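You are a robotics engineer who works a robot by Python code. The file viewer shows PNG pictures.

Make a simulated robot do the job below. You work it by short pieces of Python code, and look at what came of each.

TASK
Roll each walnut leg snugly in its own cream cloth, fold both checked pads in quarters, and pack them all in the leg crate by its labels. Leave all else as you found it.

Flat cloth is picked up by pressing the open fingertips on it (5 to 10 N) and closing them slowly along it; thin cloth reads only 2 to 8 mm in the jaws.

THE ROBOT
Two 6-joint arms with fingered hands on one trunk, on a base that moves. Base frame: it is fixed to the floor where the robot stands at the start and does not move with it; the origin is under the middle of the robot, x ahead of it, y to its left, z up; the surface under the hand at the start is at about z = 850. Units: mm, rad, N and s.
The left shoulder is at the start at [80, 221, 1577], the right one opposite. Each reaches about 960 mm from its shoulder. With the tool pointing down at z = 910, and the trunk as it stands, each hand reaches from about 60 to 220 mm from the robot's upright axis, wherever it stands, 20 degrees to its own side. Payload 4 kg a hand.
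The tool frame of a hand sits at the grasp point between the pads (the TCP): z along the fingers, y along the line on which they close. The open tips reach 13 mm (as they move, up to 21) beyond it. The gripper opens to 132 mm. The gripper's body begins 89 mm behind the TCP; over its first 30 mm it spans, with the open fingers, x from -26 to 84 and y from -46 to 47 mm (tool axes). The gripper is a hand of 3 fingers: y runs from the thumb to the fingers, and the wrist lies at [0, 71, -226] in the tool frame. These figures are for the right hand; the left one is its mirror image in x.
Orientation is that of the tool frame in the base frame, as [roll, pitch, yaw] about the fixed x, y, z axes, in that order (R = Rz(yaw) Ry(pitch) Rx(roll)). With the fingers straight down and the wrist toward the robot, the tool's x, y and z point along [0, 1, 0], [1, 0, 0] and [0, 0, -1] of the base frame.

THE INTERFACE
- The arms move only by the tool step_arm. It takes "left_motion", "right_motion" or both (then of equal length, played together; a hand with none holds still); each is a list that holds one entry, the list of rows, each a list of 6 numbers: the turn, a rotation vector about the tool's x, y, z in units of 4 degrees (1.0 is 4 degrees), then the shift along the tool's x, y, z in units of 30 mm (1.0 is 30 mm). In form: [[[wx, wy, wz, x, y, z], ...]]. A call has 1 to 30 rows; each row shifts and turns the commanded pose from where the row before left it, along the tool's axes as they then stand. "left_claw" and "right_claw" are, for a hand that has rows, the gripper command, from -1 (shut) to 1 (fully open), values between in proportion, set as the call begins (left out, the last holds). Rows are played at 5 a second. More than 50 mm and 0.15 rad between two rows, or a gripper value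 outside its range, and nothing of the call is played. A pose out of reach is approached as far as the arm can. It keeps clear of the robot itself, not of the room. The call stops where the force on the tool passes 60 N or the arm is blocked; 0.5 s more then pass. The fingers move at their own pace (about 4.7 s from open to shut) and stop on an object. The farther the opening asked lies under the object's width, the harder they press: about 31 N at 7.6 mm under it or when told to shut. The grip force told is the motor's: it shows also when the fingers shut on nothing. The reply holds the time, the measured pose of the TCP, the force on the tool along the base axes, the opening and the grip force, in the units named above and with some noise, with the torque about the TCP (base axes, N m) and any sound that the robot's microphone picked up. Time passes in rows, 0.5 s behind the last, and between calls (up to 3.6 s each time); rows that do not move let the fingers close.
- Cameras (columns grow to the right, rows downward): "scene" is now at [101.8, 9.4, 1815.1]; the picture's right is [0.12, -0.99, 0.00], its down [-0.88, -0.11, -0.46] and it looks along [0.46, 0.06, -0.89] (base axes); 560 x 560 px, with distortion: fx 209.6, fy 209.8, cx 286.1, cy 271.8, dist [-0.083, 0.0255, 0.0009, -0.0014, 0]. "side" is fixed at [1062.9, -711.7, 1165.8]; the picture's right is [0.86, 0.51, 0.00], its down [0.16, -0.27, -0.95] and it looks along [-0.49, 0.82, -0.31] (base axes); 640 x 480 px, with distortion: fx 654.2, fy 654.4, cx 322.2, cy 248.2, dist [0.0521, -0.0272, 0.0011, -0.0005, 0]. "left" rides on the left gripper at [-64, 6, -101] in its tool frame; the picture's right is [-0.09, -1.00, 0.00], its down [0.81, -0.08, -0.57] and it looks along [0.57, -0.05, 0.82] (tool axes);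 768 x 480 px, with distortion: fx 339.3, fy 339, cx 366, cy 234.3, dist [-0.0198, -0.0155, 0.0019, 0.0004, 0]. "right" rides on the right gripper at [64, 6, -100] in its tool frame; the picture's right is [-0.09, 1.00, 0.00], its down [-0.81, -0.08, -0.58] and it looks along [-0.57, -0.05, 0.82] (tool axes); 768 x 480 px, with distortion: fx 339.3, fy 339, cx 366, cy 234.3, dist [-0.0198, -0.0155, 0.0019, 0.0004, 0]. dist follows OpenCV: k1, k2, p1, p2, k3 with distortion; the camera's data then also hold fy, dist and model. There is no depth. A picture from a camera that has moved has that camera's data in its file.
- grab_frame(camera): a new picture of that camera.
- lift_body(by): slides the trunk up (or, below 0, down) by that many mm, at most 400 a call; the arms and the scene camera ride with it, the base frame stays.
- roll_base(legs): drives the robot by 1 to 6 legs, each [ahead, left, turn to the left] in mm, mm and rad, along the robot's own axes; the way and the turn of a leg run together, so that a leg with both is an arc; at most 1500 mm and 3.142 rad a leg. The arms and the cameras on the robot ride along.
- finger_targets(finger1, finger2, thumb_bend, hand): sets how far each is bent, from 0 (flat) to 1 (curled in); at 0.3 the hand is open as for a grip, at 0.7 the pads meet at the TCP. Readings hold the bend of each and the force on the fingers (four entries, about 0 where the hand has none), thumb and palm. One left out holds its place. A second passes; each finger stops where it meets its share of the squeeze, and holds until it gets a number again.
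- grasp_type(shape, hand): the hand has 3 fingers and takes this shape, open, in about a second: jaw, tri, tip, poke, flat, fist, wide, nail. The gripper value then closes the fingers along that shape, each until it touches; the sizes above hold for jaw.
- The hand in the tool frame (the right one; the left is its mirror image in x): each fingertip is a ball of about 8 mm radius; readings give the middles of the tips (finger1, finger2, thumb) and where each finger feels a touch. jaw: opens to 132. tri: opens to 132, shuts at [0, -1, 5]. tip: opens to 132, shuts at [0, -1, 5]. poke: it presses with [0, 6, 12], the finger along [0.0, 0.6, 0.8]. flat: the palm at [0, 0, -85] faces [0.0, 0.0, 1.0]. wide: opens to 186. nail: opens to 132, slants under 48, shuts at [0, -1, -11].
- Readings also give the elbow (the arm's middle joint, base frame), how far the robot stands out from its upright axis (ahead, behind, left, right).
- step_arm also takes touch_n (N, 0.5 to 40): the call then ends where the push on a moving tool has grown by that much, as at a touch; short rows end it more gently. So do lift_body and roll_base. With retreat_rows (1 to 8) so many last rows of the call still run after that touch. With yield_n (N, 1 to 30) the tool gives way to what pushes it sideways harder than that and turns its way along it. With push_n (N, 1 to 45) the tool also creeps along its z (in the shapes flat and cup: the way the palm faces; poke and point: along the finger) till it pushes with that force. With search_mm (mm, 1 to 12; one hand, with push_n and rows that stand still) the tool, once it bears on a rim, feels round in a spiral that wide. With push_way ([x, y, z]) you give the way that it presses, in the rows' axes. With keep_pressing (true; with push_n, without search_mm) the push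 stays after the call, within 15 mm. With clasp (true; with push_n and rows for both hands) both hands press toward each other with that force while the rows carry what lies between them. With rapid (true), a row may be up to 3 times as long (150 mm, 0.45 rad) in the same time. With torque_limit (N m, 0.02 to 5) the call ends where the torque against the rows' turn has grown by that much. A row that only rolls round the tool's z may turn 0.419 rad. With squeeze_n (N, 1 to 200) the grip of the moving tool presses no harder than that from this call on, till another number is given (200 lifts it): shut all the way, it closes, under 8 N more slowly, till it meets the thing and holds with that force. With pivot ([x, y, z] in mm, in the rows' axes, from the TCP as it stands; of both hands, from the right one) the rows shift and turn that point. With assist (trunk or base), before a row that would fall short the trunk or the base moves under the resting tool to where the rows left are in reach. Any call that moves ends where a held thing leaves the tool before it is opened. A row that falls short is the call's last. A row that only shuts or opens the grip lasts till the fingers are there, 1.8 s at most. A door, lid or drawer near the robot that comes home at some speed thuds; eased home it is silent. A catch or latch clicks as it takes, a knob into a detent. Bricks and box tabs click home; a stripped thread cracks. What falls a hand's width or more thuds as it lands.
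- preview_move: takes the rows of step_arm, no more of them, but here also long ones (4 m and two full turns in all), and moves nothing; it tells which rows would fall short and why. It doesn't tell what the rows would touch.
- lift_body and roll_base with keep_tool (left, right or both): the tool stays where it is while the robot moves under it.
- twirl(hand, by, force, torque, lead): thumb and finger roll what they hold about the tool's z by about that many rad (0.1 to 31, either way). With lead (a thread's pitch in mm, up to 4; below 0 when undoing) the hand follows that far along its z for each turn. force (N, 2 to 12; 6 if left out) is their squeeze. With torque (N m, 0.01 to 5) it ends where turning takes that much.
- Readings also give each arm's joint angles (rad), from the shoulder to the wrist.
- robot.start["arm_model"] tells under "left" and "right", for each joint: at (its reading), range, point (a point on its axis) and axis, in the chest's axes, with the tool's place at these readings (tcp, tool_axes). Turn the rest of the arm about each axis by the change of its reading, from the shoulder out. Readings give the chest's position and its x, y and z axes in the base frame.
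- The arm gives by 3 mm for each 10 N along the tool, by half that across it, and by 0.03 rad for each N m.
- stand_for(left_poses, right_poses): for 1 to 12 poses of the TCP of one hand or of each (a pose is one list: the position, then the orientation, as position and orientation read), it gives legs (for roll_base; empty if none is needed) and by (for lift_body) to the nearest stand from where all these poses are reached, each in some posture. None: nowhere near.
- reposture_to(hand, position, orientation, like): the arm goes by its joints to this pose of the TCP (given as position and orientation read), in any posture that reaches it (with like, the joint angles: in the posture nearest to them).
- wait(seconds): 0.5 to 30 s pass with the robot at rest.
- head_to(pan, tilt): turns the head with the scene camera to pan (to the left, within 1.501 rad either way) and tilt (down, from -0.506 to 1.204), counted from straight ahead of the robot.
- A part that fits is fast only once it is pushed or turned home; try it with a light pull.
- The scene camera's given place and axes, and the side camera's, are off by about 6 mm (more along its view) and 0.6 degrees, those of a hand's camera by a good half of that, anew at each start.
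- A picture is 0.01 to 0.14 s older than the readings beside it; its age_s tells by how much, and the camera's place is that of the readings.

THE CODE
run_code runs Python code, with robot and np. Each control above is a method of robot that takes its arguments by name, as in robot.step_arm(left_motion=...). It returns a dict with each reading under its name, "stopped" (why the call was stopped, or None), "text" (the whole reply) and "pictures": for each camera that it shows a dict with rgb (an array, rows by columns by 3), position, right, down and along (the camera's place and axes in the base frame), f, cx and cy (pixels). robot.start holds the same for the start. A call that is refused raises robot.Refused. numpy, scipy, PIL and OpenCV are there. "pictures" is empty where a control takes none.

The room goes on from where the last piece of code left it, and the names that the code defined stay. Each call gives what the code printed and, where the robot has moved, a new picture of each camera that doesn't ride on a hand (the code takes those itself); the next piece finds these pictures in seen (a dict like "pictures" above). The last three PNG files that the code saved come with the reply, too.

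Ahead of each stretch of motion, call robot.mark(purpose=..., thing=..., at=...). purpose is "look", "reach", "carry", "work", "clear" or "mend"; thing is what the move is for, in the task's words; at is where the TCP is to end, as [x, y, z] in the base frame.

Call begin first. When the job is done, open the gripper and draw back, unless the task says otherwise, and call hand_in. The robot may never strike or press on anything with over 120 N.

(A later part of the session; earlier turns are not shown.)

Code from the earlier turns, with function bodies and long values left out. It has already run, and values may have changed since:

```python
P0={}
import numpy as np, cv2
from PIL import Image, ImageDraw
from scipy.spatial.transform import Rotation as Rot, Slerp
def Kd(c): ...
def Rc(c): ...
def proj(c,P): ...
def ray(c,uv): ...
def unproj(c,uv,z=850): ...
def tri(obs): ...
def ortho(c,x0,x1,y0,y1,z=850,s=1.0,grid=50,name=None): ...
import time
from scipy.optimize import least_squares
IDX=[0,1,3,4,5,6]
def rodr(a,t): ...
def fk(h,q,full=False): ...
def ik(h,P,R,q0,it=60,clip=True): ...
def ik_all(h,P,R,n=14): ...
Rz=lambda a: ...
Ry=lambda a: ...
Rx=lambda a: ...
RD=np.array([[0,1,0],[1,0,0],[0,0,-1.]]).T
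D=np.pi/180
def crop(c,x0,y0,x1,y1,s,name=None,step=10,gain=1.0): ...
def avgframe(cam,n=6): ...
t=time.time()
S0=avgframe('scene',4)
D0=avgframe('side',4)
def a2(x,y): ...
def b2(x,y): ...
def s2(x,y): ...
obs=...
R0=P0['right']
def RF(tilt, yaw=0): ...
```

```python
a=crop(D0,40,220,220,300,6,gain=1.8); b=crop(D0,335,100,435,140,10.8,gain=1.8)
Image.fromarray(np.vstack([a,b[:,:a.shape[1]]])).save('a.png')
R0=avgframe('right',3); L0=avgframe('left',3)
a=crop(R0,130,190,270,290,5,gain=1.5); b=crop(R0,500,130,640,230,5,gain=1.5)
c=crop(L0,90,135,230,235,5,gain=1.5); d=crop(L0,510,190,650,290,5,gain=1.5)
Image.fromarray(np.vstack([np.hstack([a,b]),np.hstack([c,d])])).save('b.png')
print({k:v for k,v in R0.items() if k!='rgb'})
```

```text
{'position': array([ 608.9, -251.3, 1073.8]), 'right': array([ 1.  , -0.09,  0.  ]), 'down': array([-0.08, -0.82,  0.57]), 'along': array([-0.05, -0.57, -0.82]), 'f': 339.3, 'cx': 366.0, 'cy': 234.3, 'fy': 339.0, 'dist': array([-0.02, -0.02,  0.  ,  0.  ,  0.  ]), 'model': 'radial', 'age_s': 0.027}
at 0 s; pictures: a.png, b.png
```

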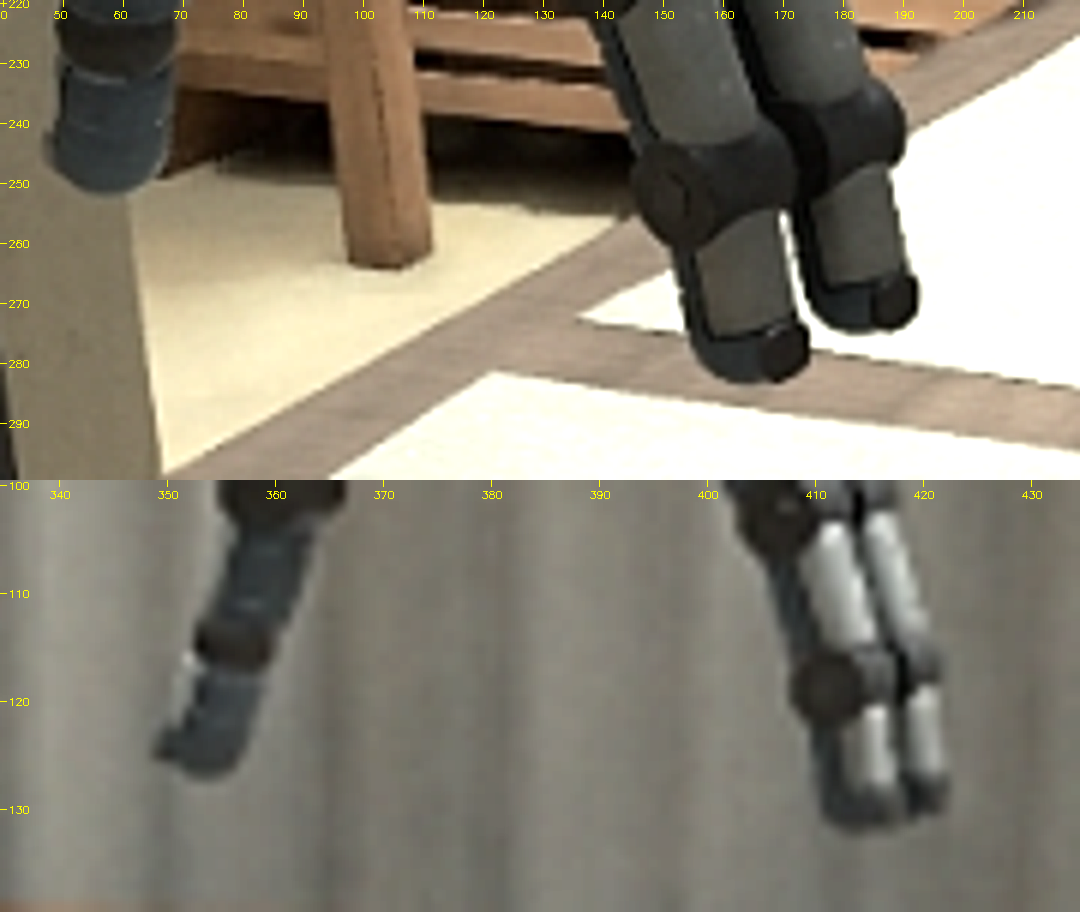

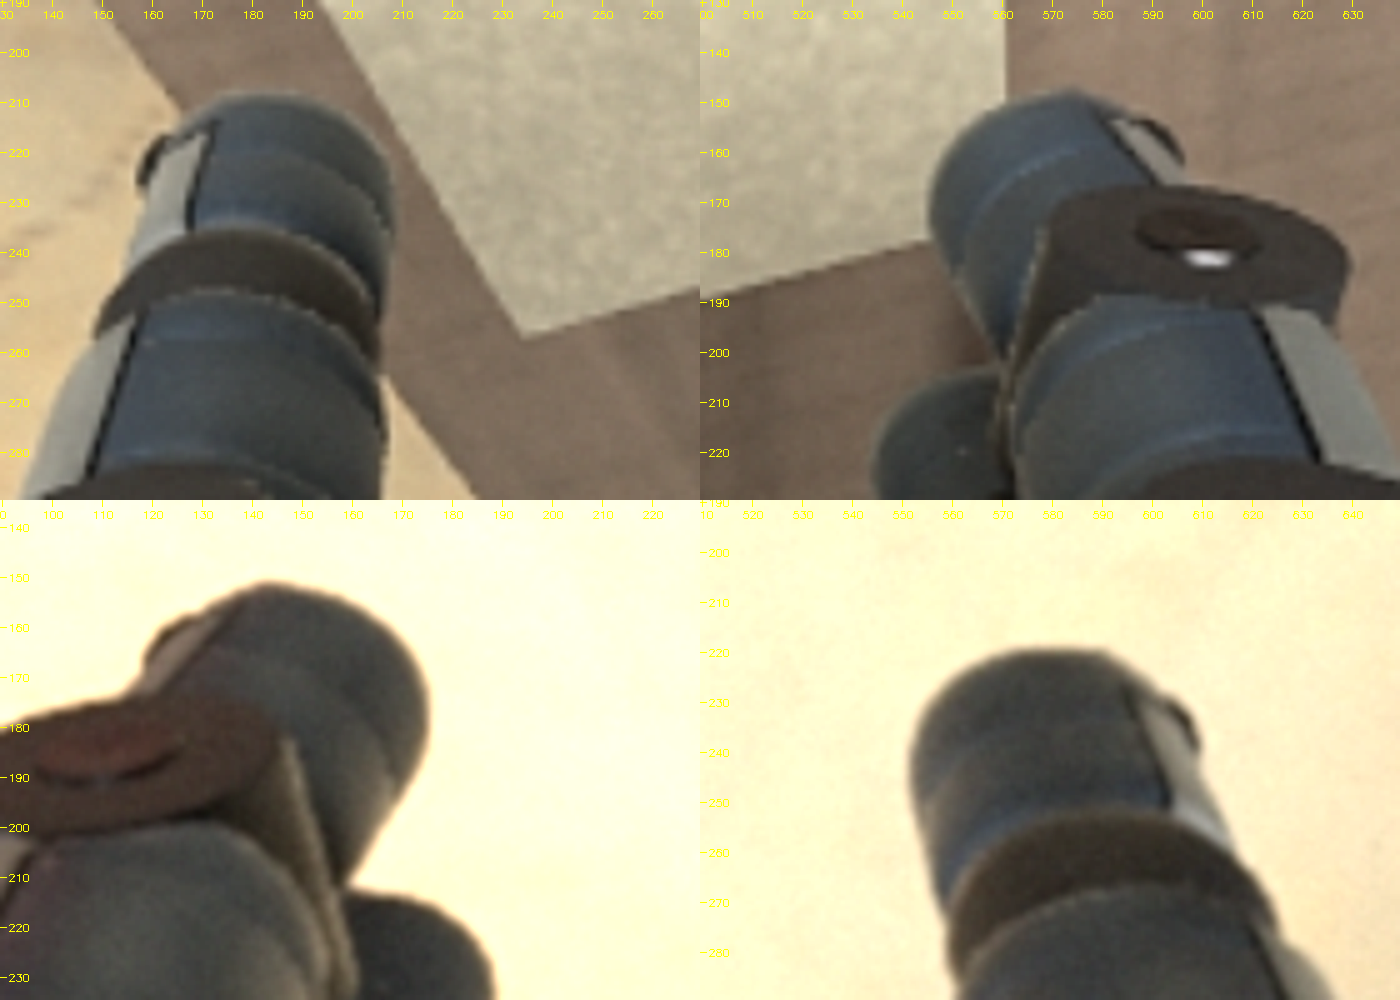

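```python
CAL={k:np.zeros(6) for k in ['scene','side','left','right']}
def corr(c,name,d=None):
    d=CAL[name] if d is None else d
    c=dict(c); 
    if 'raw' not in c: c['raw']=(np.array(c['position'],float),Rc(c))
    p,R=c['raw']; U,_,Vt=np.linalg.svd(R); R=U@Vt
    c['position']=p+d[:3]@R; R2=Rot.from_rotvec(d[3:]*D).as_matrix().T@R
    c['right'],c['down'],c['along']=R2; return c
def pose(r,h): return np.array(r[h+'_position'],float),Rot.from_euler('xyz',r[h+'_orientation']).as_matrix()
def tips(r,h):
    p,R=pose(r,h); return np.array([p+R@np.array(t) for t in r[h+'_fingertips']])
st=robot.start; tr=tips(st,'right'); tl=tips(st,'left')
KN=[('right',R0,(570,171),tr[0],2),('right',R0,(556,223),tr[1],2),('right',R0,(184,230),tr[2],2),
    ('left',L0,(151,174),tl[0],2),('left',L0,(167,233),tl[1],2),('left',L0,(575,241),tl[2],2),
    ('side',D0,(182,265.5),tr[0],1),('side',D0,(163.5,273.5),tr[1],1),('side',D0,(57.5,242.5),tr[2],1),
    ('side',D0,(414,128.3),tl[0],1),('side',D0,(418.5,127),tl[1],1),('side',D0,(353.6,123.3),tl[2],1),
    ('scene',S0,a2(1093,473),tr[2],.7)]
LM={}  # landmark: (height above table, [(cam,c,uv,sigma)])
for k,(a,b,c) in obs.items():
    LM[k]=(3 if k[0]=='r' else 1,[(n,cam,uv,s) for n,cam,uv,s in (('scene',S0,a,.5),('side',D0,b,.8),('right',R0,c,1)) if uv is not None])
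LM['c3nr'][1][-1]=('right',R0,(234.5,257),1)
LM['c3fr'][1].append(('right',R0,(560.5,173),4))
ZT=850.
def bundle(verbose=True,zprior=(850,4)):
    global ZT
    names=list(CAL); keys=list(LM)
    x0=np.r_[np.concatenate([CAL[n] for n in names]),ZT,np.concatenate([unproj(corr(LM[k][1][0][1],LM[k][1][0][0]),[LM[k][1][0][2]],ZT)[0,:2] for k in keys])]
    def f(x):
        C={n:x[6*i:6*i+6] for i,n in enumerate(names)}; z=x[24]; r=[]
        for n in names:
            s=1 if n in('scene','side') else .6
            r+=list(C[n]/(s*np.array([4,4,9,.45,.45,.45])))
        r.append((z-zprior[0])/zprior[1])
        for n,c,uv,P,s in KN: r+=list((proj(corr(c,n,C[n]),P)[0]-uv)/s)
        for j,k in enumerate(keys):
            P=[x[25+2*j],x[26+2*j],z+LM[k][0]]
            for n,c,uv,s in LM[k][1]: r+=list((proj(corr(c,n,C[n]),P)[0]-uv)/s)
        return np.array(r)
    o=least_squares(f,x0,loss='soft_l1',f_scale=2); x=o.x
    for i,n in enumerate(names): CAL[n]=x[6*i:6*i+6].copy()
    ZT=x[24]
    if verbose: print(CAL,'z',ZT,'rms',np.sqrt(np.mean(f(x)**2)),'max',np.abs(f(x)).max())
    return {k:np.r_[x[25+2*j:27+2*j],ZT+LM[k][0]] for j,k in enumerate(keys)}
LP=bundle()
TH=0.223; RT=Rz(TH)
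toT=lambda p:np.array(p,float)@RT
toB=lambda p:np.array(p,float)@RT.T
for k in LP: print(k,toT(LP[k]))
Sd=corr(D0,'side'); Sc=corr(S0,'scene')
for nm,pts_b,pts_t in [('C',[(107,710),(247,733)],[(105,572),(243,598),(330,500),(195,477),(466,195),(570,205)]),('B',[(575,700)],[(427,540),(563,568),(640,472),(513,452),(738,183),(853,192)]),('A',[(1205,517),(1350,528)],[(1205,393),(1358,400),(1345,322),(1207,315),(1195,83),(1303,87)])]:
    print(nm,'bottom',toT(unproj(Sd,[b2(*p) for p in pts_b],ZT)).tolist())
    for hh in (29,31): print(nm,hh,toT(unproj(Sd,[b2(*p) for p in pts_t],ZT+hh))[:,:2].round(0).tolist())
```

```text
{'scene': array([ 1.03,  2.3 ,  1.77, -0.51,  0.17,  0.01]), 'side': array([ 2.68,  1.71,  4.63, -0.2 , -0.09,  0.53]), 'left': array([-1.41, -3.39,  3.09,  0.08, -0.05, -0.06]), 'right': array([-1.05,  0.22, -8.91, -0.02,  0.  , -0.04])} z 849.3471839631447 rms 0.4444500315590356 max 1.6505388089523425
c1nl [374.47 397.59 850.35]
c1nr [375.44 117.26 850.35]
c1fl [647.78 393.04 850.35]
c1fr [646.35 111.58 850.35]
c2nl [374.54  82.65 850.35]
c2nr [ 373.6  -199.78  850.35]
c2fl [647.23  77.05 850.35]
c3nl [ 373.86 -234.8   850.35]
c3nr [ 371.67 -516.18  850.35]
c3fr [ 643.93 -520.63  850.35]
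rnr [697.11 107.73 852.35]
rfr [980.79 101.96 852.35]
rnl [701.17 391.39 852.35]
rfl [986.48 383.48 852.35]
C bottom [[655.9915707925038, -378.2184473079445, 849.3471839631447], [685.9935482982098, -379.0063104735565, 849.3471839631447]]
C 29 [[655.0, -375.0], [685.0, -378.0], [688.0, -330.0], [657.0, -327.0], [663.0, -135.0], [691.0, -135.0]]
C 31 [[657.0, -379.0], [687.0, -382.0], [689.0, -334.0], [658.0, -331.0], [665.0, -141.0], [693.0, -140.0]]
B bottom [[744.6503862632502, -346.6415805565193, 849.3471839631447]]
B 29 [[712.0, -343.0], [742.0, -347.0], [746.0, -297.0], [718.0, -295.0], [730.0, -105.0], [760.0, -104.0]]
B 31 [[714.0, -347.0], [743.0, -351.0], [747.0, -301.0], [719.0, -299.0], [731.0, -111.0], [761.0, -109.0]]
A bottom [[859.2987238567971, -219.905668970803, 849.3471839631447], [890.2382851585435, -216.30649699507222, 849.3471839631447]]
A 29 [[857.0, -218.0], [889.0, -212.0], [886.0, -164.0], [855.0, -168.0], [839.0, 21.0], [869.0, 26.0]]
A 31 [[857.0, -223.0], [889.0, -217.0], [885.0, -169.0], [855.0, -174.0], [840.0, 15.0], [869.0, 19.0]]
at 0 s; pictures: none, as the robot has not moved
```

```python
LAST=dict(robot.start)
def onr(R): U,_,Vt=np.linalg.svd(R); return U@Vt
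CMD={h:pose(LAST,h) for h in('left','right')}
def HF(tilt=0,yaw=0,lean=0): # flipped hand, table frame -> base
    return RT@Rz(yaw*D)@Rx(lean*D)@Ry(-tilt*D)@Rz(np.pi)@RD
def TP(u,v,z,tilt=0,yaw=0,lean=0): return (toB([u,v,z]),HF(tilt,yaw,lean))
def rows_from(p0,path):
    rows=[]; p,R=p0
    for P,Q in path:
        w=Rot.from_matrix(R.T@Q).as_rotvec()/(4*D); s=R.T@(P-p)/30
        rows.append([float(x) for x in np.r_[w,s]]); p,R=P,Q
    return rows
def ease(n,a=0.25):
    t=(np.arange(n)+.5)/n; v=np.minimum(1,np.minimum(t,1-t)/a+.12); s=np.cumsum(v); return s/s[-1]
from scipy.interpolate import PchipInterpolator
def spline(p0,wps,n,ts=None):
    W=[p0]+list(wps); P=np.array([w[0] for w in W]); Rs=Rot.from_matrix([w[1] for w in W])
    if ts is None:
        d=[max(np.linalg.norm(P[i+1]-P[i]),250*(Rs[i].inv()*Rs[i+1]).magnitude(),1e-3) for i in range(len(W)-1)]
        ts=np.r_[0,np.cumsum(d)]
    ts=np.array(ts,float); ts=ts/ts[-1]; s=np.clip(ease(n),0,1)
    Pi=PchipInterpolator(ts,P)(s); Ri=Slerp(ts,Rs)(s).as_matrix()
    return list(zip(Pi,Ri))
def nrows(p0,wps,vmax=38,wmax=0.125):
    for n in range(2,61):
        r=np.array(rows_from(p0,spline(p0,wps,n)))
        if np.linalg.norm(r[:,3:],axis=1).max()*30<=vmax and np.linalg.norm(r[:,:3],axis=1).max()*4*D<=wmax: return n
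    return 60
def hdesc(R):
    M=RT.T@R; z=M[:,2]; y=-M[:,1]
    yaw=np.degrees(np.arctan2(-M[0,0],M[1,0]))+180; yaw=(yaw+180)%360-180
    M2=Rz(-yaw*D)@M; return np.array([np.degrees(np.arctan2(M2[0,2],-M2[2,2])),yaw,np.degrees(np.arcsin(-M[2,0]))])
def show(r,hs=('left','right')):
    print('t',r['clock'],'stopped',r['stopped'])
    for h in hs:
        p,R=pose(r,h); print(' ',h,toT(p).round(1),'tilt,yaw,lean',hdesc(R).round(1),'err',(toT(p-CMD[h][0])).round(1),'F',toT(r[h+'_wrist_force']).round(1),'w',r[h+'_gripper_width'],'g',r[h+'_grip_force'],'ff',r[h+'_finger forces'])
    extra=[l for l in r['text'].split('\n') if not any(l.startswith(k) for k in robot.start.keys())]
    if extra: print('  ',extra)
def claw(w): return float(np.clip(w/132*2-1,-1,1))
def sync(r,hs=('left','right')):
    for h in hs: CMD[h]=pose(r,h)
def play(paths,lw=None,rw=None,quiet=False,preview=False,**kw):
    global LAST
    a={h+'_motion':[rows_from(CMD[h],p)] for h,p in paths.items()}
    if preview:
        r=robot.preview_move(**a); print(r['text']); return r
    if lw is not None: a['left_claw']=claw(lw)
    if rw is not None: a['right_claw']=claw(rw)
    r=robot.step_arm(**a,**kw); LAST=r
    for h,p in paths.items(): CMD[h]=p[-1]
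    if not quiet or r['stopped']: show(r,list(paths))
    if r['stopped']: sync(r,list(paths))
    return r
def mkpaths(L=None,R=None,n=None,hold=0,vmax=38,ts=None,wmax=.125):
    W={h:(w if isinstance(w,list) else [w]) for h,w in(('left',L),('right',R)) if w is not None}
    if n is None: n=max(nrows(CMD[h],w,vmax,wmax) for h,w in W.items())
    P={h:spline(CMD[h],w,n,ts) for h,w in W.items()}
    return {h:p+[p[-1]]*hold for h,p in P.items()}
def go(L=None,R=None,n=None,hold=0,vmax=38,ts=None,wmax=.125,**kw):
    P=mkpaths(L,R,n,hold,vmax,ts,wmax); N=len(next(iter(P.values())))
    if N<=30 or kw.get('preview'):
        return play({h:p[:30] for h,p in P.items()},**kw)
    k=N//2; r=play({h:p[:k] for h,p in P.items()},**kw)
    if r['stopped']: return r
    return play({h:p[k:] for h,p in P.items()},**kw)
def chest(r=None):
    r=r or LAST; return np.array(r['chest position'],float),onr(np.array(r['chest axes'],float))
def qnow(h): return np.array(LAST[h+'_joint angles'])[IDX]
def check(h,path,q=None,ch=None,every=3):
    c,A=ch or chest(); q=qnow(h) if q is None else q; out=[]
    for i,(P,R) in enumerate(path):
        q2,e=ik(h,A@(P-c),A@R,q); 
        if i%every==0 or i==len(path)-1 or e>3e-3: print(h,i,q2,'BAD %.3f'%e if e>3e-3 else '', 'dq %.2f'%np.abs(q2-q).max())
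        q=q2
    return q
def mark(purpose,thing,p): robot.mark(purpose=purpose,thing=thing,at=[float(x) for x in (p[0] if isinstance(p,tuple) else p)])
# first path, in the robot's present axes
n=28; s=ease(n,.15)
def firstpath(h,end,yaw_end,tilt_end):
    p0,_=CMD[h]; out=[]
    for t in s:
        P=p0+(np.array(end)-p0)*np.array([t,t,t**1.5]); out.append((P,Ry(-(tilt_end*t+10*np.sin(np.pi*t))*D)@Rz(yaw_end*t*D)@RD))
    return out
FP={'left':firstpath('left',[604,117,1060],-180,0),'right':firstpath('right',[400,-190,1090],165,0)}
for h in FP: check(h,FP[h])
play(FP,preview=True)
print(np.linalg.norm(np.array(rows_from(CMD['left'],FP['left']))[:,:3],axis=1).max()*4*D)
```

```text
left 0 [ 0.7   0.57  0.88 -0.48 -1.95 -0.8 ]  dq 0.01
left 3 [ 0.61  0.43  1.12 -0.54 -1.92 -1.  ]  dq 0.10
left 6 [ 0.48  0.28  1.36 -0.6  -1.8  -1.24]  dq 0.07
left 9 [ 0.35  0.16  1.53 -0.64 -1.66 -1.43]  dq 0.06
left 12 [ 0.2   0.09  1.64 -0.66 -1.52 -1.62]  dq 0.06
left 15 [ 0.07  0.06  1.7  -0.66 -1.38 -1.83]  dq 0.07
left 18 [-0.05  0.06  1.73 -0.6  -1.27 -2.09]  dq 0.09
left 21 [-0.14  0.11  1.72 -0.47 -1.2  -2.4 ]  dq 0.11
left 24 [-0.2   0.19  1.67 -0.27 -1.18 -2.74]  dq 0.11
left 27 [-0.23  0.24  1.62 -0.16 -1.19 -2.91]  dq 0.03
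right 0 [ 0.15  0.72  0.61 -0.13 -2.01 -0.19] BAD 0.003 dq 0.02
right 1 [ 0.14  0.67  0.7  -0.16 -2.01 -0.25] BAD 0.034 dq 0.09
right 2 [ 0.13  0.61  0.81 -0.21 -2.01 -0.33] BAD 0.063 dq 0.11
right 3 [ 0.11  0.54  0.94 -0.28 -2.01 -0.44] BAD 0.081 dq 0.13
right 4 [ 0.09  0.48  1.05 -0.34 -2.01 -0.56] BAD 0.080 dq 0.12
right 5 [ 0.07  0.42  1.16 -0.4  -2.01 -0.67] BAD 0.064 dq 0.11
right 6 [ 0.05  0.36  1.25 -0.46 -2.01 -0.77] BAD 0.036 dq 0.11
right 9 [-0.01  0.21  1.49 -0.6  -1.93 -1.07]  dq 0.09
right 12 [-0.08  0.08  1.69 -0.69 -1.79 -1.33]  dq 0.09
right 15 [-0.13 -0.04  1.86 -0.72 -1.65 -1.6 ]  dq 0.09
right 18 [-0.18 -0.14  2.   -0.69 -1.51 -1.88]  dq 0.10
right 21 [-0.2  -0.22  2.13 -0.59 -1.41 -2.2 ]  dq 0.11
right 24 [-0.2  -0.27  2.24 -0.4  -1.36 -2.55]  dq 0.12
right 27 [-0.19 -0.29  2.29 -0.29 -1.37 -2.72]  dq 0.03
right hand would fall short: row 2, 3, 4, 5, 6, 7, 8, 9, 10, 11, 12 (row 2: joint 5 at its end (1 is at the shoulder); short by 6.0 mm and 0.052 rad; another posture of the arm reaches the last pose; with assist the robot looks for a place from which the rows are in reach)
left fingertips at the last pose, as now bent (base frame): [[529.0, 128.0, 1056.0], [529.0, 104.0, 1056.0], [678.0, 116.0, 1057.0]]
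right fingertips at the last pose, as now bent (base frame): [[324.0, -183.0, 1086.0], [330.0, -160.0, 1086.0], [471.0, -210.0, 1087.0]]
0.12850199655069078
at 0 s; pictures: scene, side
```

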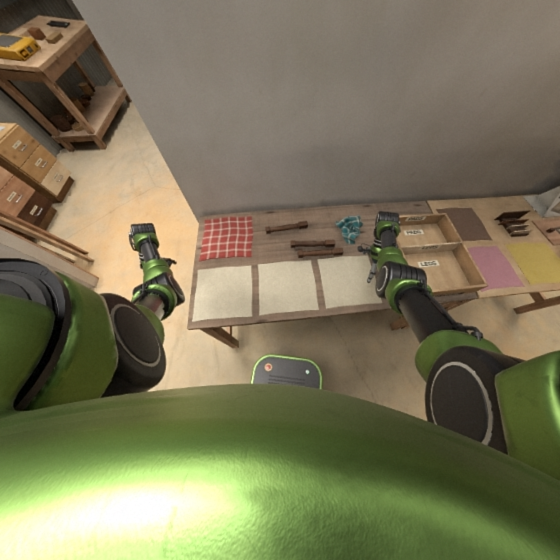

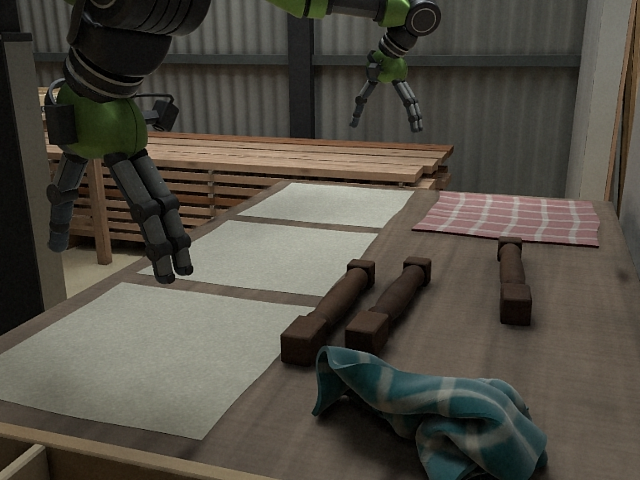

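```python
def firstpath(h,end,yaw_end,tb):
    p0,_=CMD[h]; out=[]
    for t in s:
        P=p0+(np.array(end)-p0)*np.array([t**1.5,t,t**1.8]); out.append((P,Ry(-tb*np.sin(np.pi*t**.7)*D)@Rz(yaw_end*t*D)@RD))
    return out
FP={'left':firstpath('left',[604,117,1070],-180,6),'right':firstpath('right',[400,-190,1090],165,14)}
r=play(FP,preview=True)
def drive(u,v,heading=TH,**kw):
    global LAST
    x,y,a=LAST['robot x, y, heading']; tgt=toB([u,v,0])[:2]; da=heading-a
    d=Rz(-(a+da/2))[:2,:2]@(tgt-[x,y])/np.sinc(da/2/np.pi)
    before={h:pose(LAST,h) for h in CMD}
    r=robot.roll_base(legs=[[float(d[0]),float(d[1]),float(da)]],**kw); LAST=r; sync(r)
    x,y,a=r['robot x, y, heading']; print('base',toT([x,y,0])[:2],a); show(r); return r
def lift(by,**kw):
    global LAST
    r=robot.lift_body(by=by,**kw); LAST=r; sync(r); show(r); print('chest',r['chest position']); return r
if 'fall short' not in r['text']:
    mark('reach','walnut leg',toB([674,-258,940]))
    play(FP,lw=48,rw=46)
    drive(70,-375)
    lift(-130)
```

```text
right hand would fall short: row 2, 4 (row 2: joint 5 at its end (1 is at the shoulder); short by 4.0 mm and 0.07 rad; another posture of the arm reaches the last pose; with assist the robot looks for a place from which the rows are in reach)
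left fingertips at the last pose, as now bent (base frame): [[528.0, 128.0, 1066.0], [528.0, 104.0, 1066.0], [677.0, 116.0, 1068.0]]
right fingertips at the last pose, as now bent (base frame): [[323.0, -183.0, 1086.0], [330.0, -160.0, 1086.0], [471.0, -210.0, 1087.0]]
at 0 s; pictures: scene, side
```

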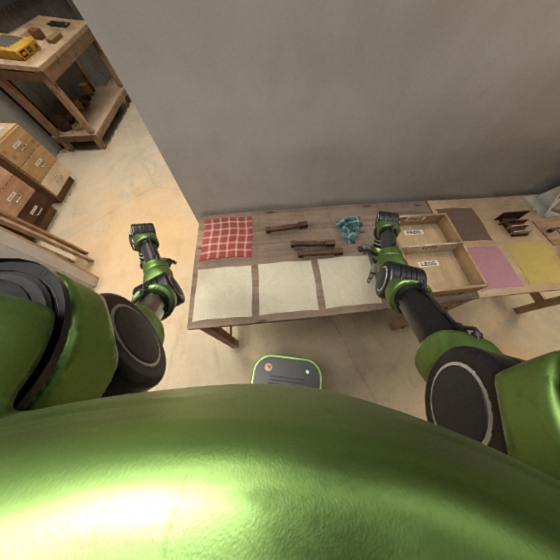

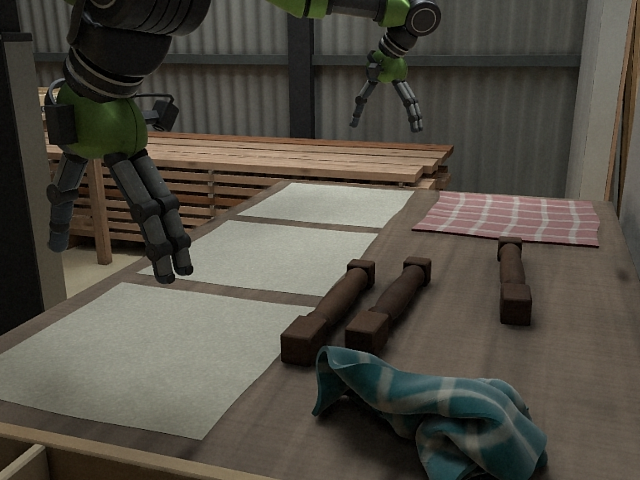

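```python
def firstpath(h,end,yaw_end,tb,xb=0):
    p0,_=CMD[h]; out=[]
    for t in s:
        b=np.sin(np.pi*t**.7)
        P=p0+(np.array(end)-p0)*np.array([t**1.5,t,t**1.8])+[xb*b,0,0]; out.append((P,Ry(-tb*b*D)@Rz(yaw_end*t*D)@RD))
    return out
FP={'left':firstpath('left',[604,117,1070],-180,6),'right':firstpath('right',[400,-190,1090],165,14,50)}
r=play(FP,preview=True)
if 'fall short' not in r['text']:
    mark('reach','walnut leg',toB([674,-258,940]))
    play(FP,lw=48,rw=46)
    drive(70,-375)
    lift(-130)
    def snap(*cams,n=1):
        return [corr(avgframe(c,n),c) for c in cams]
    L1,R1=snap('left','right')
    Image.fromarray(np.hstack([L1['rgb'],R1['rgb']])).save('h.png')
```

```text
every row is in reach
left fingertips at the last pose, as now bent (base frame): [[528.0, 128.0, 1066.0], [528.0, 104.0, 1066.0], [677.0, 116.0, 1068.0]]
right fingertips at the last pose, as now bent (base frame): [[323.0, -183.0, 1086.0], [330.0, -160.0, 1086.0], [470.0, -210.0, 1087.0]]
t 6.9 stopped None
  left [ 613.   -19.5 1071.4] tilt,yaw,lean [  0.1 -12.7   0.3] err [-2.  -0.1  1.4] F [-0.3 -0.3 -0.7] w 47.6 g 0.0 ff [0.0, 0.1, 0.0, 0.0, 0.1, 0.0]
  right [ 346.  -274.5 1092. ] tilt,yaw,lean [  0.3 -28.   -0. ] err [-2.1 -0.8  2. ] F [ 0.9 -0.5  0.6] w 46.0 g 0.0 ff [0.0, 0.0, 0.1, 0.0, 0.0, 0.0]
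   ["left joints allow a turn about the tool's z of: [0.0, -1.571]", "right joints allow a turn about the tool's z of: [1.047, -0.175]"]
base [  72.74 -373.33] 0.23
t 9.6 stopped None
  left [ 672.6 -253.1 1071.6] tilt,yaw,lean [0.2 0.3 0.2] err [0. 0. 0.] F [ 0.  -0.4 -1.1] w 47.6 g 0.1 ff [0.1, 0.0, 0.0, 0.1, 0.0, 0.0]
  right [ 469.7 -561.8 1092.3] tilt,yaw,lean [  0.2 -15.   -0. ] err [0. 0. 0.] F [ 0.6 -0.2  0.5] w 46.0 g 0.0 ff [0.0, 0.1, 0.0, 0.1, 0.1, 0.0]
t 11.6 stopped None
  left [ 673.8 -256.3  941.4] tilt,yaw,lean [0.1 0.3 0.3] err [0. 0. 0.] F [ 0.1 -0.3 -0.3] w 47.6 g 0.0 ff [0.1, 0.0, 0.0, 0.0, 0.0, 0.0]
  right [ 471.  -564.6  962.1] tilt,yaw,lean [  0.2 -15.    0.1] err [0. 0. 0.] F [ 0.3 -0.2  0.6] w 46.0 g 0.0 ff [0.1, 0.1, 0.0, 0.1, 0.1, 0.0]
chest [156.4, -349.4, 1446.6]
at 12 s; pictures: scene, side, h.png
```

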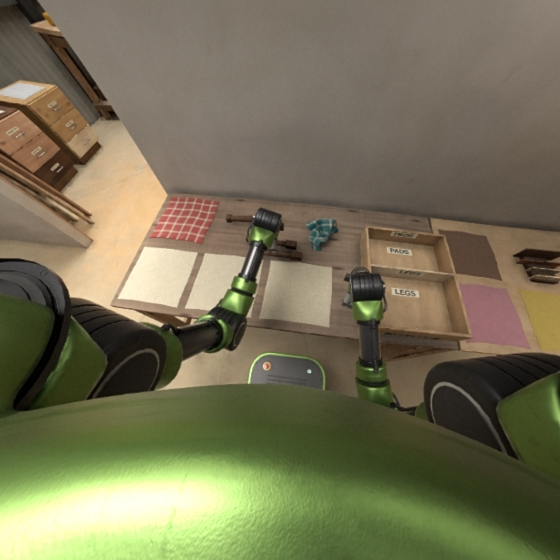

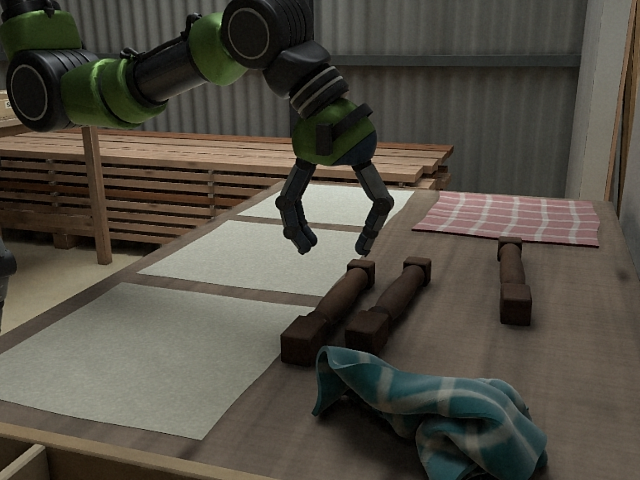

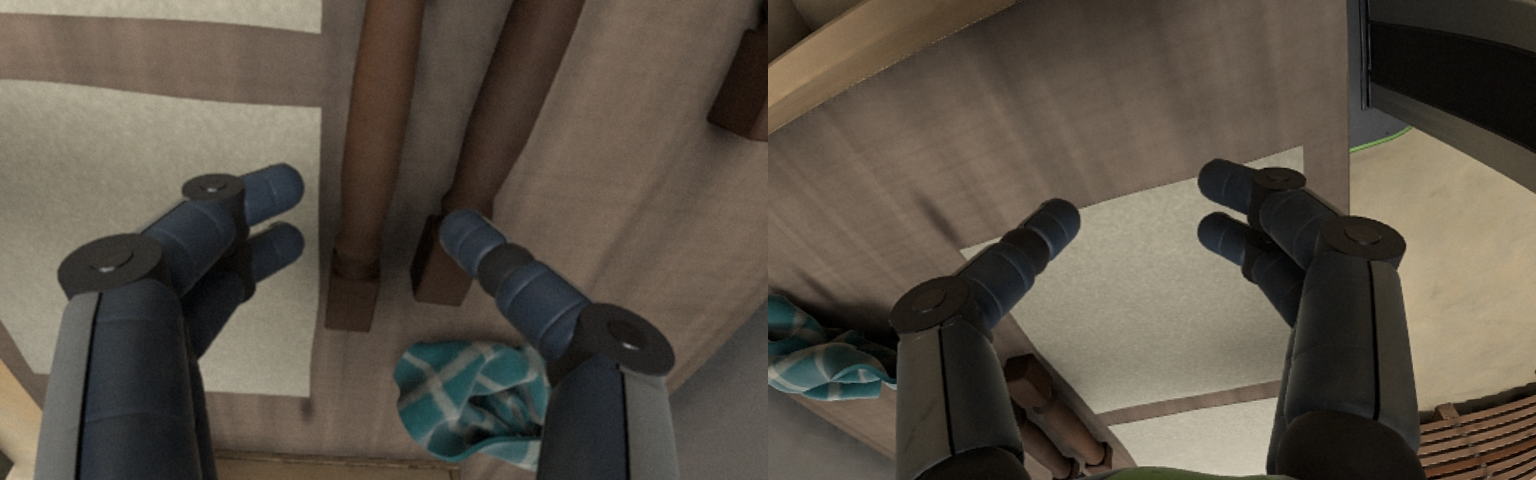

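```python
print(LAST['left_fingertips'],LAST['right_fingertips'],LAST['left_bend'])
LM['c3fl']=(1,[('left',L1,(322,106.5),1),('scene',S0,a2(810,353),.5),('right',R1,(1096-768,414),1.5)])
LM['c2fr']=(1,[('left',L1,(322.5,32),1),('scene',S0,a2(776,359),.5),('right',R1,(1107-768,425),1.5)])
LM['c3fr'][1].extend([('left',L1,(308,396.5),1),('right',R1,(960-768,249),1)])
LM['c3nr'][1].append(('right',R1,(1302.5-768,146),1))
tl=tips(LAST,'left'); tr=tips(LAST,'right')
print(proj(L1,tl),proj(R1,tr)+[768,0])
KN+= [('left',L1,(283,185),tl[0],2),('left',L1,(284,241),tl[1],2),('left',L1,(462,232),tl[2],2),
      ('right',R1,(1218-768,179),tr[0],2),('right',R1,(1216-768,231),tr[1],2),('right',R1,(1059-768,218),tr[2],2)]
LP=bundle()
for k in LP: print(k,toT(LP[k]))
def orthoT(c,u0,u1,v0,v1,z=850,s=1.0,grid=50,name=None,gain=1.):
    c=dict(c); c['position']=toT(c['position'])
    for k in('right','down','along'): c[k]=toT(c[k])
    if gain!=1: c['rgb']=np.clip(c['rgb']*float(gain),0,255).astype(np.uint8)
    return ortho(c,u0,u1,v0,v1,z,s,grid,name)
L1=corr(L1,'left')
orthoT(L1,620,800,-420,-140,z=865,s=4,grid=20,name='a.png',gain=1.5)
S1=snap('scene',n=4)[0]
orthoT(S1,320,1080,-1000,-150,z=850,s=1.4,grid=50,name='b.png');
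```

```text
[[-12.0, 32.3, 5.7], [12.0, 31.2, 5.3], [-0.2, -33.3, 3.8]] [[12.3, 30.7, 5.4], [-11.7, 31.3, 5.6], [0.4, -32.2, 3.8]] [0.56, 0.56, 0.56]
[[275.36 184.23]
 [281.82 242.87]
 [460.93 231.52]] [[1217.57  176.  ]
 [1216.14  229.68]
 [1054.25  219.07]]
{'scene': array([ 1.06,  2.35,  3.94, -0.48,  0.2 ,  0.05]), 'side': array([ 1.25,  2.05,  6.51, -0.16, -0.02,  0.56]), 'left': array([-2.63, -3.02,  3.03,  0.3 ,  0.24, -0.22]), 'right': array([-1.18, -0.02, -9.89, -0.03, -0.15,  0.02])} z 850.0001990698875 rms 0.577692187003474 max 2.7934959796719454
c1nl [375.46 395.89 851.  ]
c1nr [376.14 116.27 851.  ]
c1fl [648.02 391.11 851.  ]
c1fr [646.3  110.29 851.  ]
c2nl [375.21  81.74 851.  ]
c2nr [ 374.06 -200.07  851.  ]
c2fl [647.14  75.82 851.  ]
c3nl [ 374.29 -235.02  851.  ]
c3nr [ 371.24 -514.74  851.  ]
c3fr [ 642.95 -520.66  851.  ]
rnr [696.91 106.38 853.  ]
rfr [979.77 100.21 853.  ]
rnl [701.27 389.4  853.  ]
rfl [985.81 381.21 853.  ]
c3fl [ 647.39 -239.4   851.  ]
c2fr [ 646.37 -204.6   851.  ]
at 12 s; pictures: a.png, b.png
```

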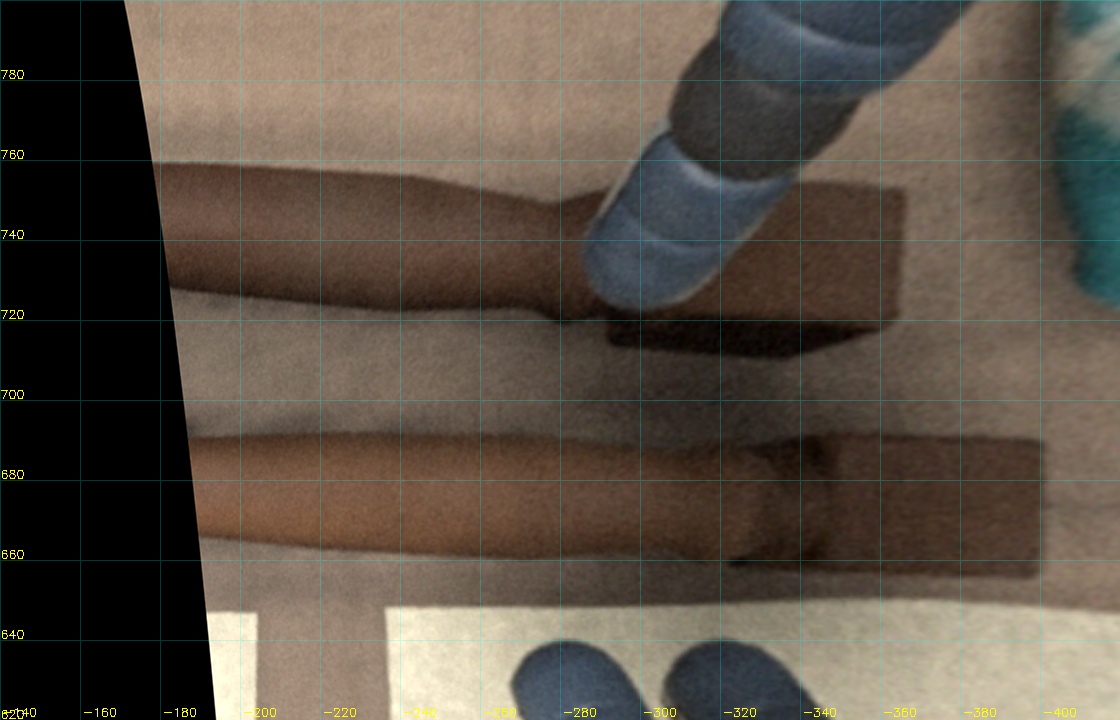

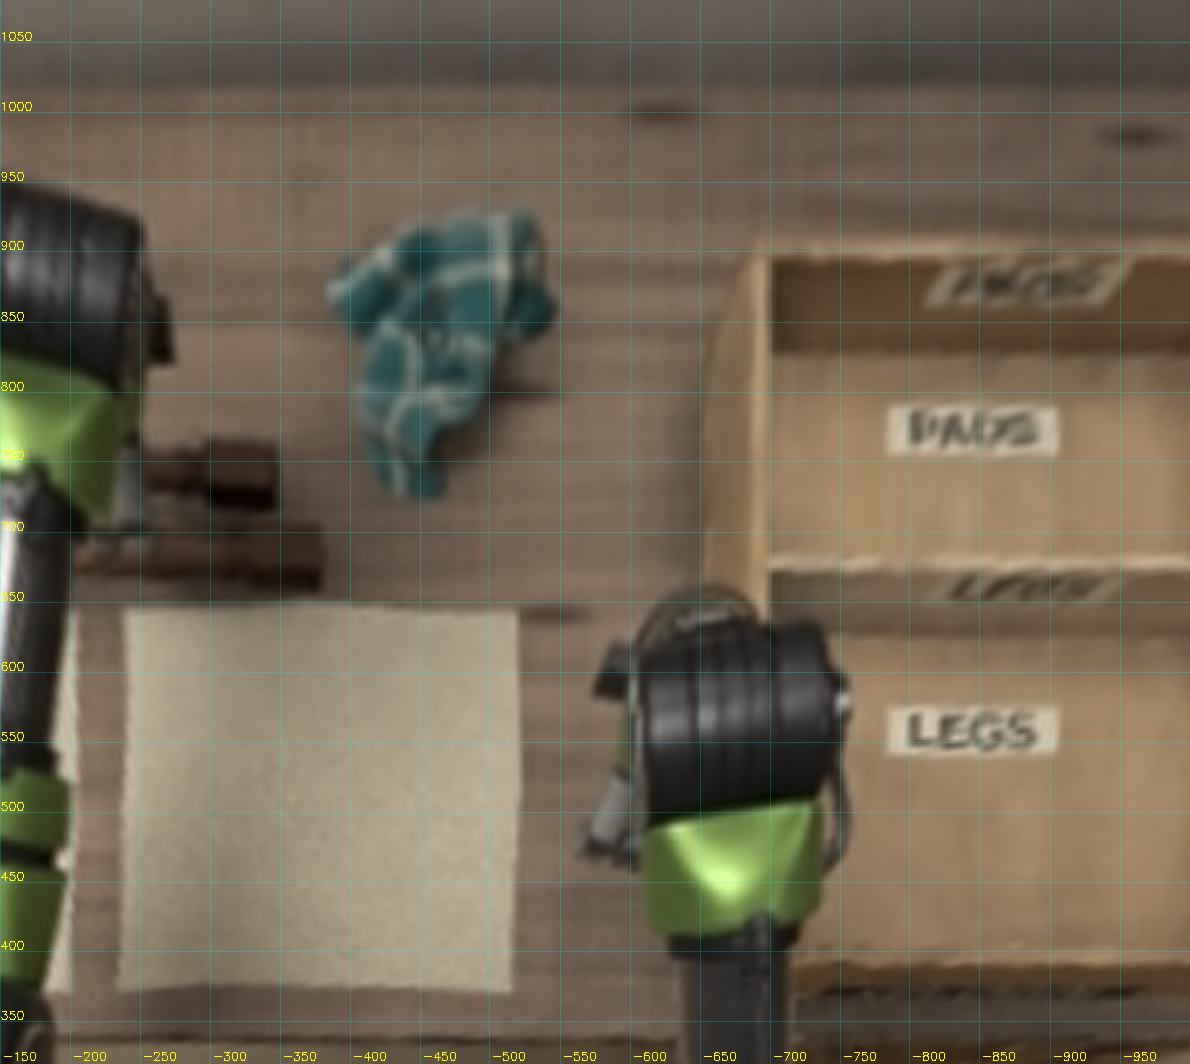

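```python
def still(hs,n=2,**kw): return play({h:[CMD[h]]*n for h in hs},**kw)
mark('reach','walnut leg',toB([676,-260,869]))
r=go(L=TP(676,-260,869,0,-1.4),lw=42,vmax=18)
if not r['stopped']:
    r=still(['left'],3,lw=0,squeeze_n=15)
    print(r['left_fingertips'])
```

```text
t 13.2 stopped None
  left [ 675.8 -259.7  869.1] tilt,yaw,lean [-0.  -1.3 -0.1] err [-0.2  0.3  0.1] F [-0.1  0.1 -0.1] w 42.1 g 0.0 ff [0.0, 0.0, 0.0, 0.0, 0.1, 0.0]
   ["left joints allow a turn about the tool's z of: [0.0, -2.094]"]
t 14.7 stopped None
  left [ 675.8 -259.7  868.5] tilt,yaw,lean [-0.  -1.3 -0.1] err [-0.2  0.3 -0.5] F [-0.1  0.   0.3] w 26.8 g 15.2 ff [6.5, 6.3, 0.1, 0.0, 12.8, 0.0]
   ['left_mean force: [-0.14, -0.09, 0.14]', 'left_touch: [[-10.9, 16.2, 3.0], [11.6, 15.2, 3.1], [-0.7, -14.3, 1.2]]', 'right_mean force: [0.22, 0.03, 0.59]', "left joints allow a turn about the tool's z of: [0.0, -2.094]"]
[[-11.7, 20.7, 4.6], [11.7, 20.8, 5.1], [0.3, -20.3, 4.1]]
at 15 s; pictures: scene, side
```

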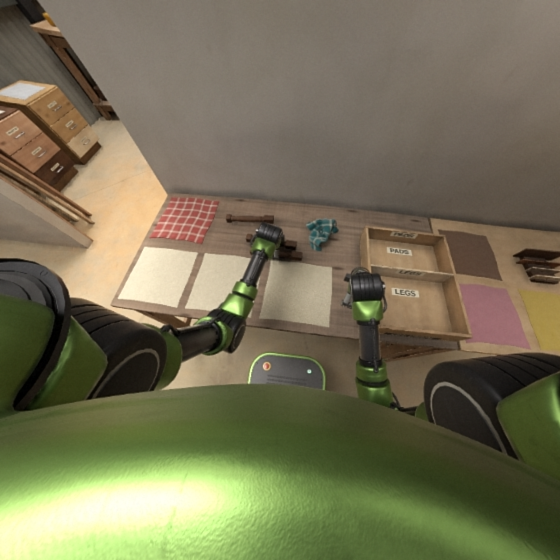

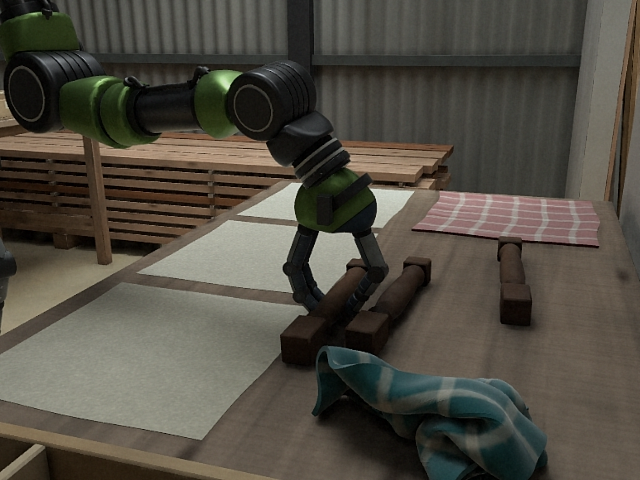

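```python
mark('carry','walnut leg',toB([492,-375,871]))
r=go(L=[TP(668,-262,900,0,-1.4),TP(580,-325,915,0,-1),TP(496,-373,895,0,-.7),TP(492,-375,871,0,-.7)],vmax=26,hold=2)
L1,R1=snap('left','right')
Image.fromarray(np.hstack([L1['rgb'],R1['rgb']])).save('h.png')
orthoT(R1,340,680,-560,-200,z=865,s=2.5,grid=20,name='a.png',gain=1.2);
```

```text
t 18.4 stopped None
  left [ 491.6 -375.2  871. ] tilt,yaw,lean [ 0.2 -0.8 -0. ] err [-0.4 -0.2  0. ] F [-0.3  0.3 -1.2] w 26.8 g 14.7 ff [6.3, 7.5, 0.0, 0.0, 13.6, 0.0]
   ['left_mean force: [-0.15, -0.13, -1.45]', 'left_touch: [[-10.7, 15.0, 2.1], [12.3, 16.0, 3.3], [0.2, -14.9, 0.9]]', 'right_mean force: [0.21, 0.0, 0.66]', "left joints allow a turn about the tool's z of: [0.349, -1.222]"]
at 18 s; pictures: scene, side, h.png, a.png
```

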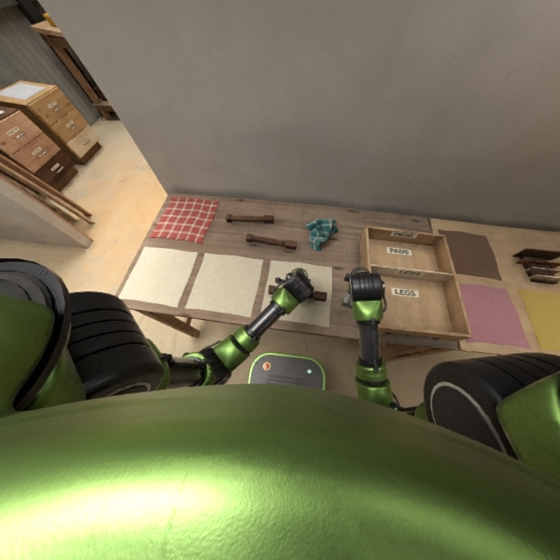

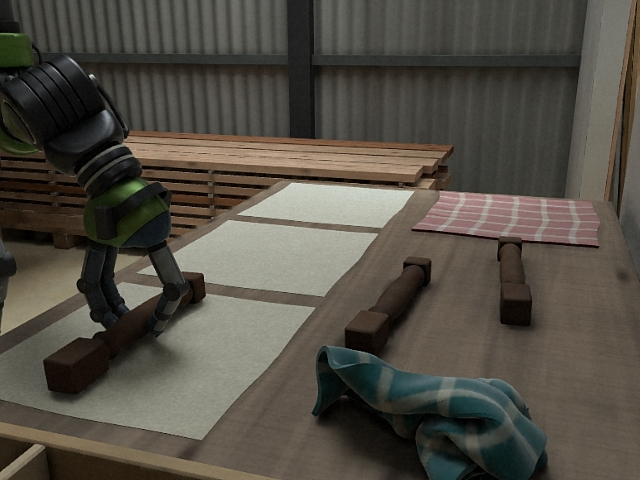

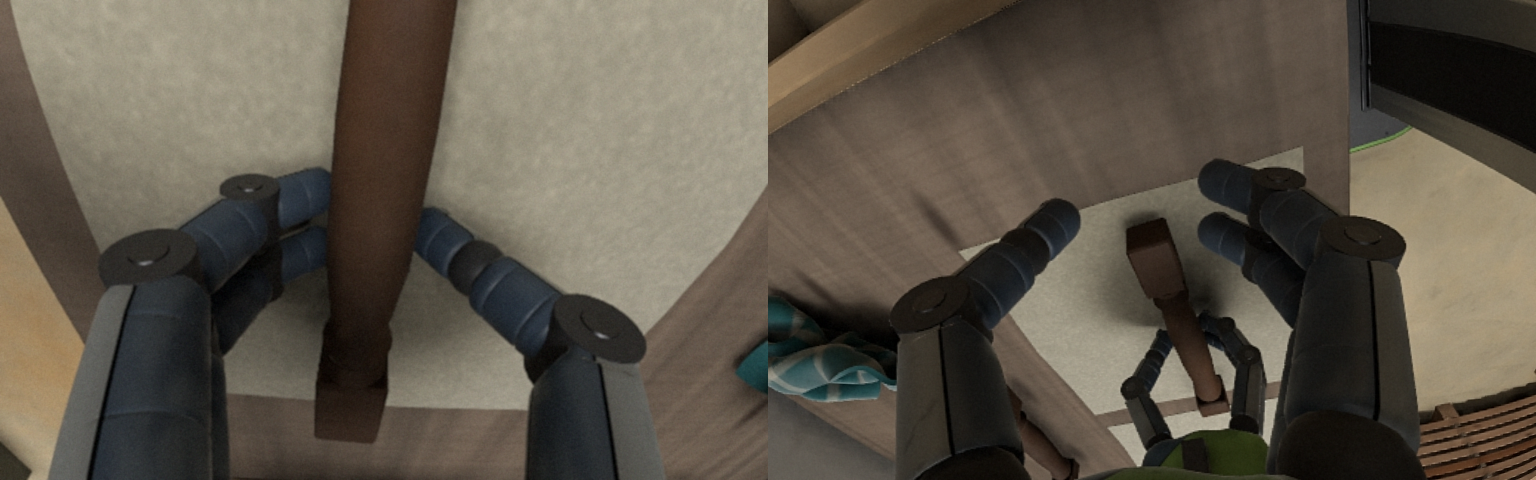

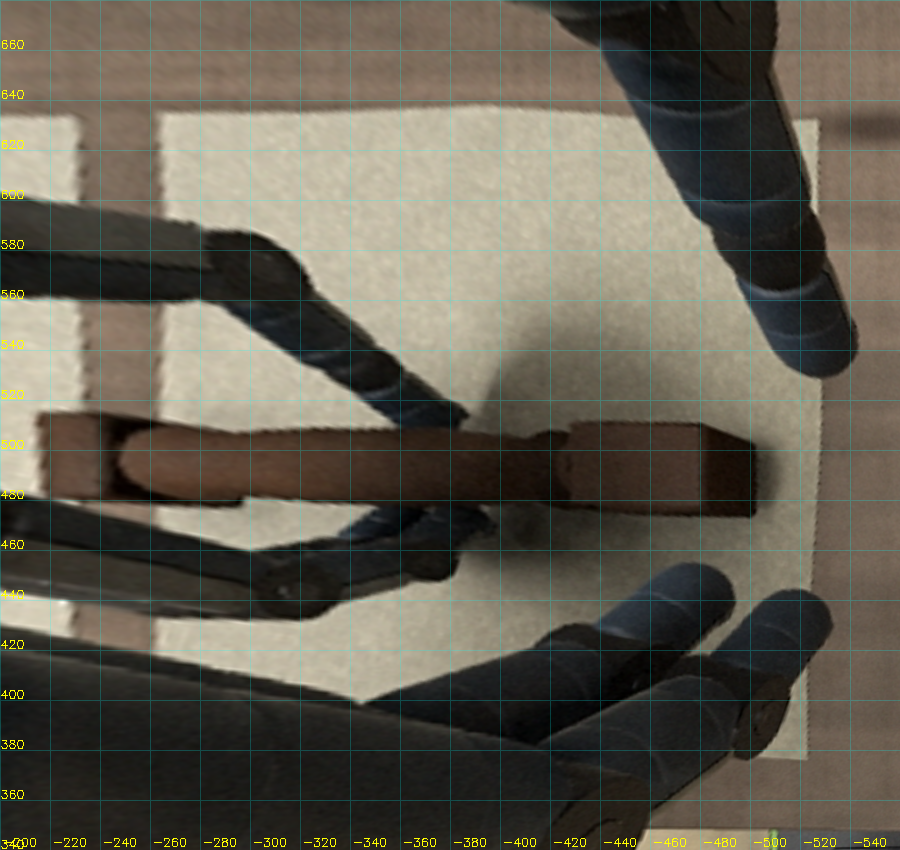

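```python
r=go(L=TP(492,-379,869.3,0,-1.2),n=2,hold=1)
mark('reach','cream cloth',toB([404,-278,867]))
r=still(['left'],2,lw=44,quiet=True)
PL=[TP(490,-376,903,0,-1),TP(450,-330,915,0,0),TP(408,-282,895,0,0),TP(404,-278,872,0,0)]
PR=[TP(430,-510,925,0,-7),TP(404,-482,895,0,0),TP(402,-478,872,0,0)]
P=mkpaths(PL,PR,vmax=24)
print(len(P['left']))
r=play(P,preview=True)
```

```text
t 19.3 stopped None
  left [ 492.  -378.8  868.7] tilt,yaw,lean [ 0.  -1.3  0.1] err [ 0.   0.2 -0.6] F [ 0.1 -0.2 -1.1] w 26.8 g 14.9 ff [6.5, 7.4, 0.0, 0.0, 13.6, 0.0]
   ['left_touch: [[-10.9, 15.0, 2.8], [11.9, 16.2, 3.0], [-0.2, -15.1, 1.1]]', "left joints allow a turn about the tool's z of: [0.349, -1.222]"]
12
every row is in reach
left fingertips at the last pose, as now bent (base frame): [[423.0, -177.0, 866.0], [429.0, -200.0, 866.0], [485.0, -175.0, 867.0]]
right fingertips at the last pose, as now bent (base frame): [[470.0, -395.0, 866.0], [464.0, -372.0, 866.0], [528.0, -369.0, 867.0]]
at 21 s; pictures: scene, side
```

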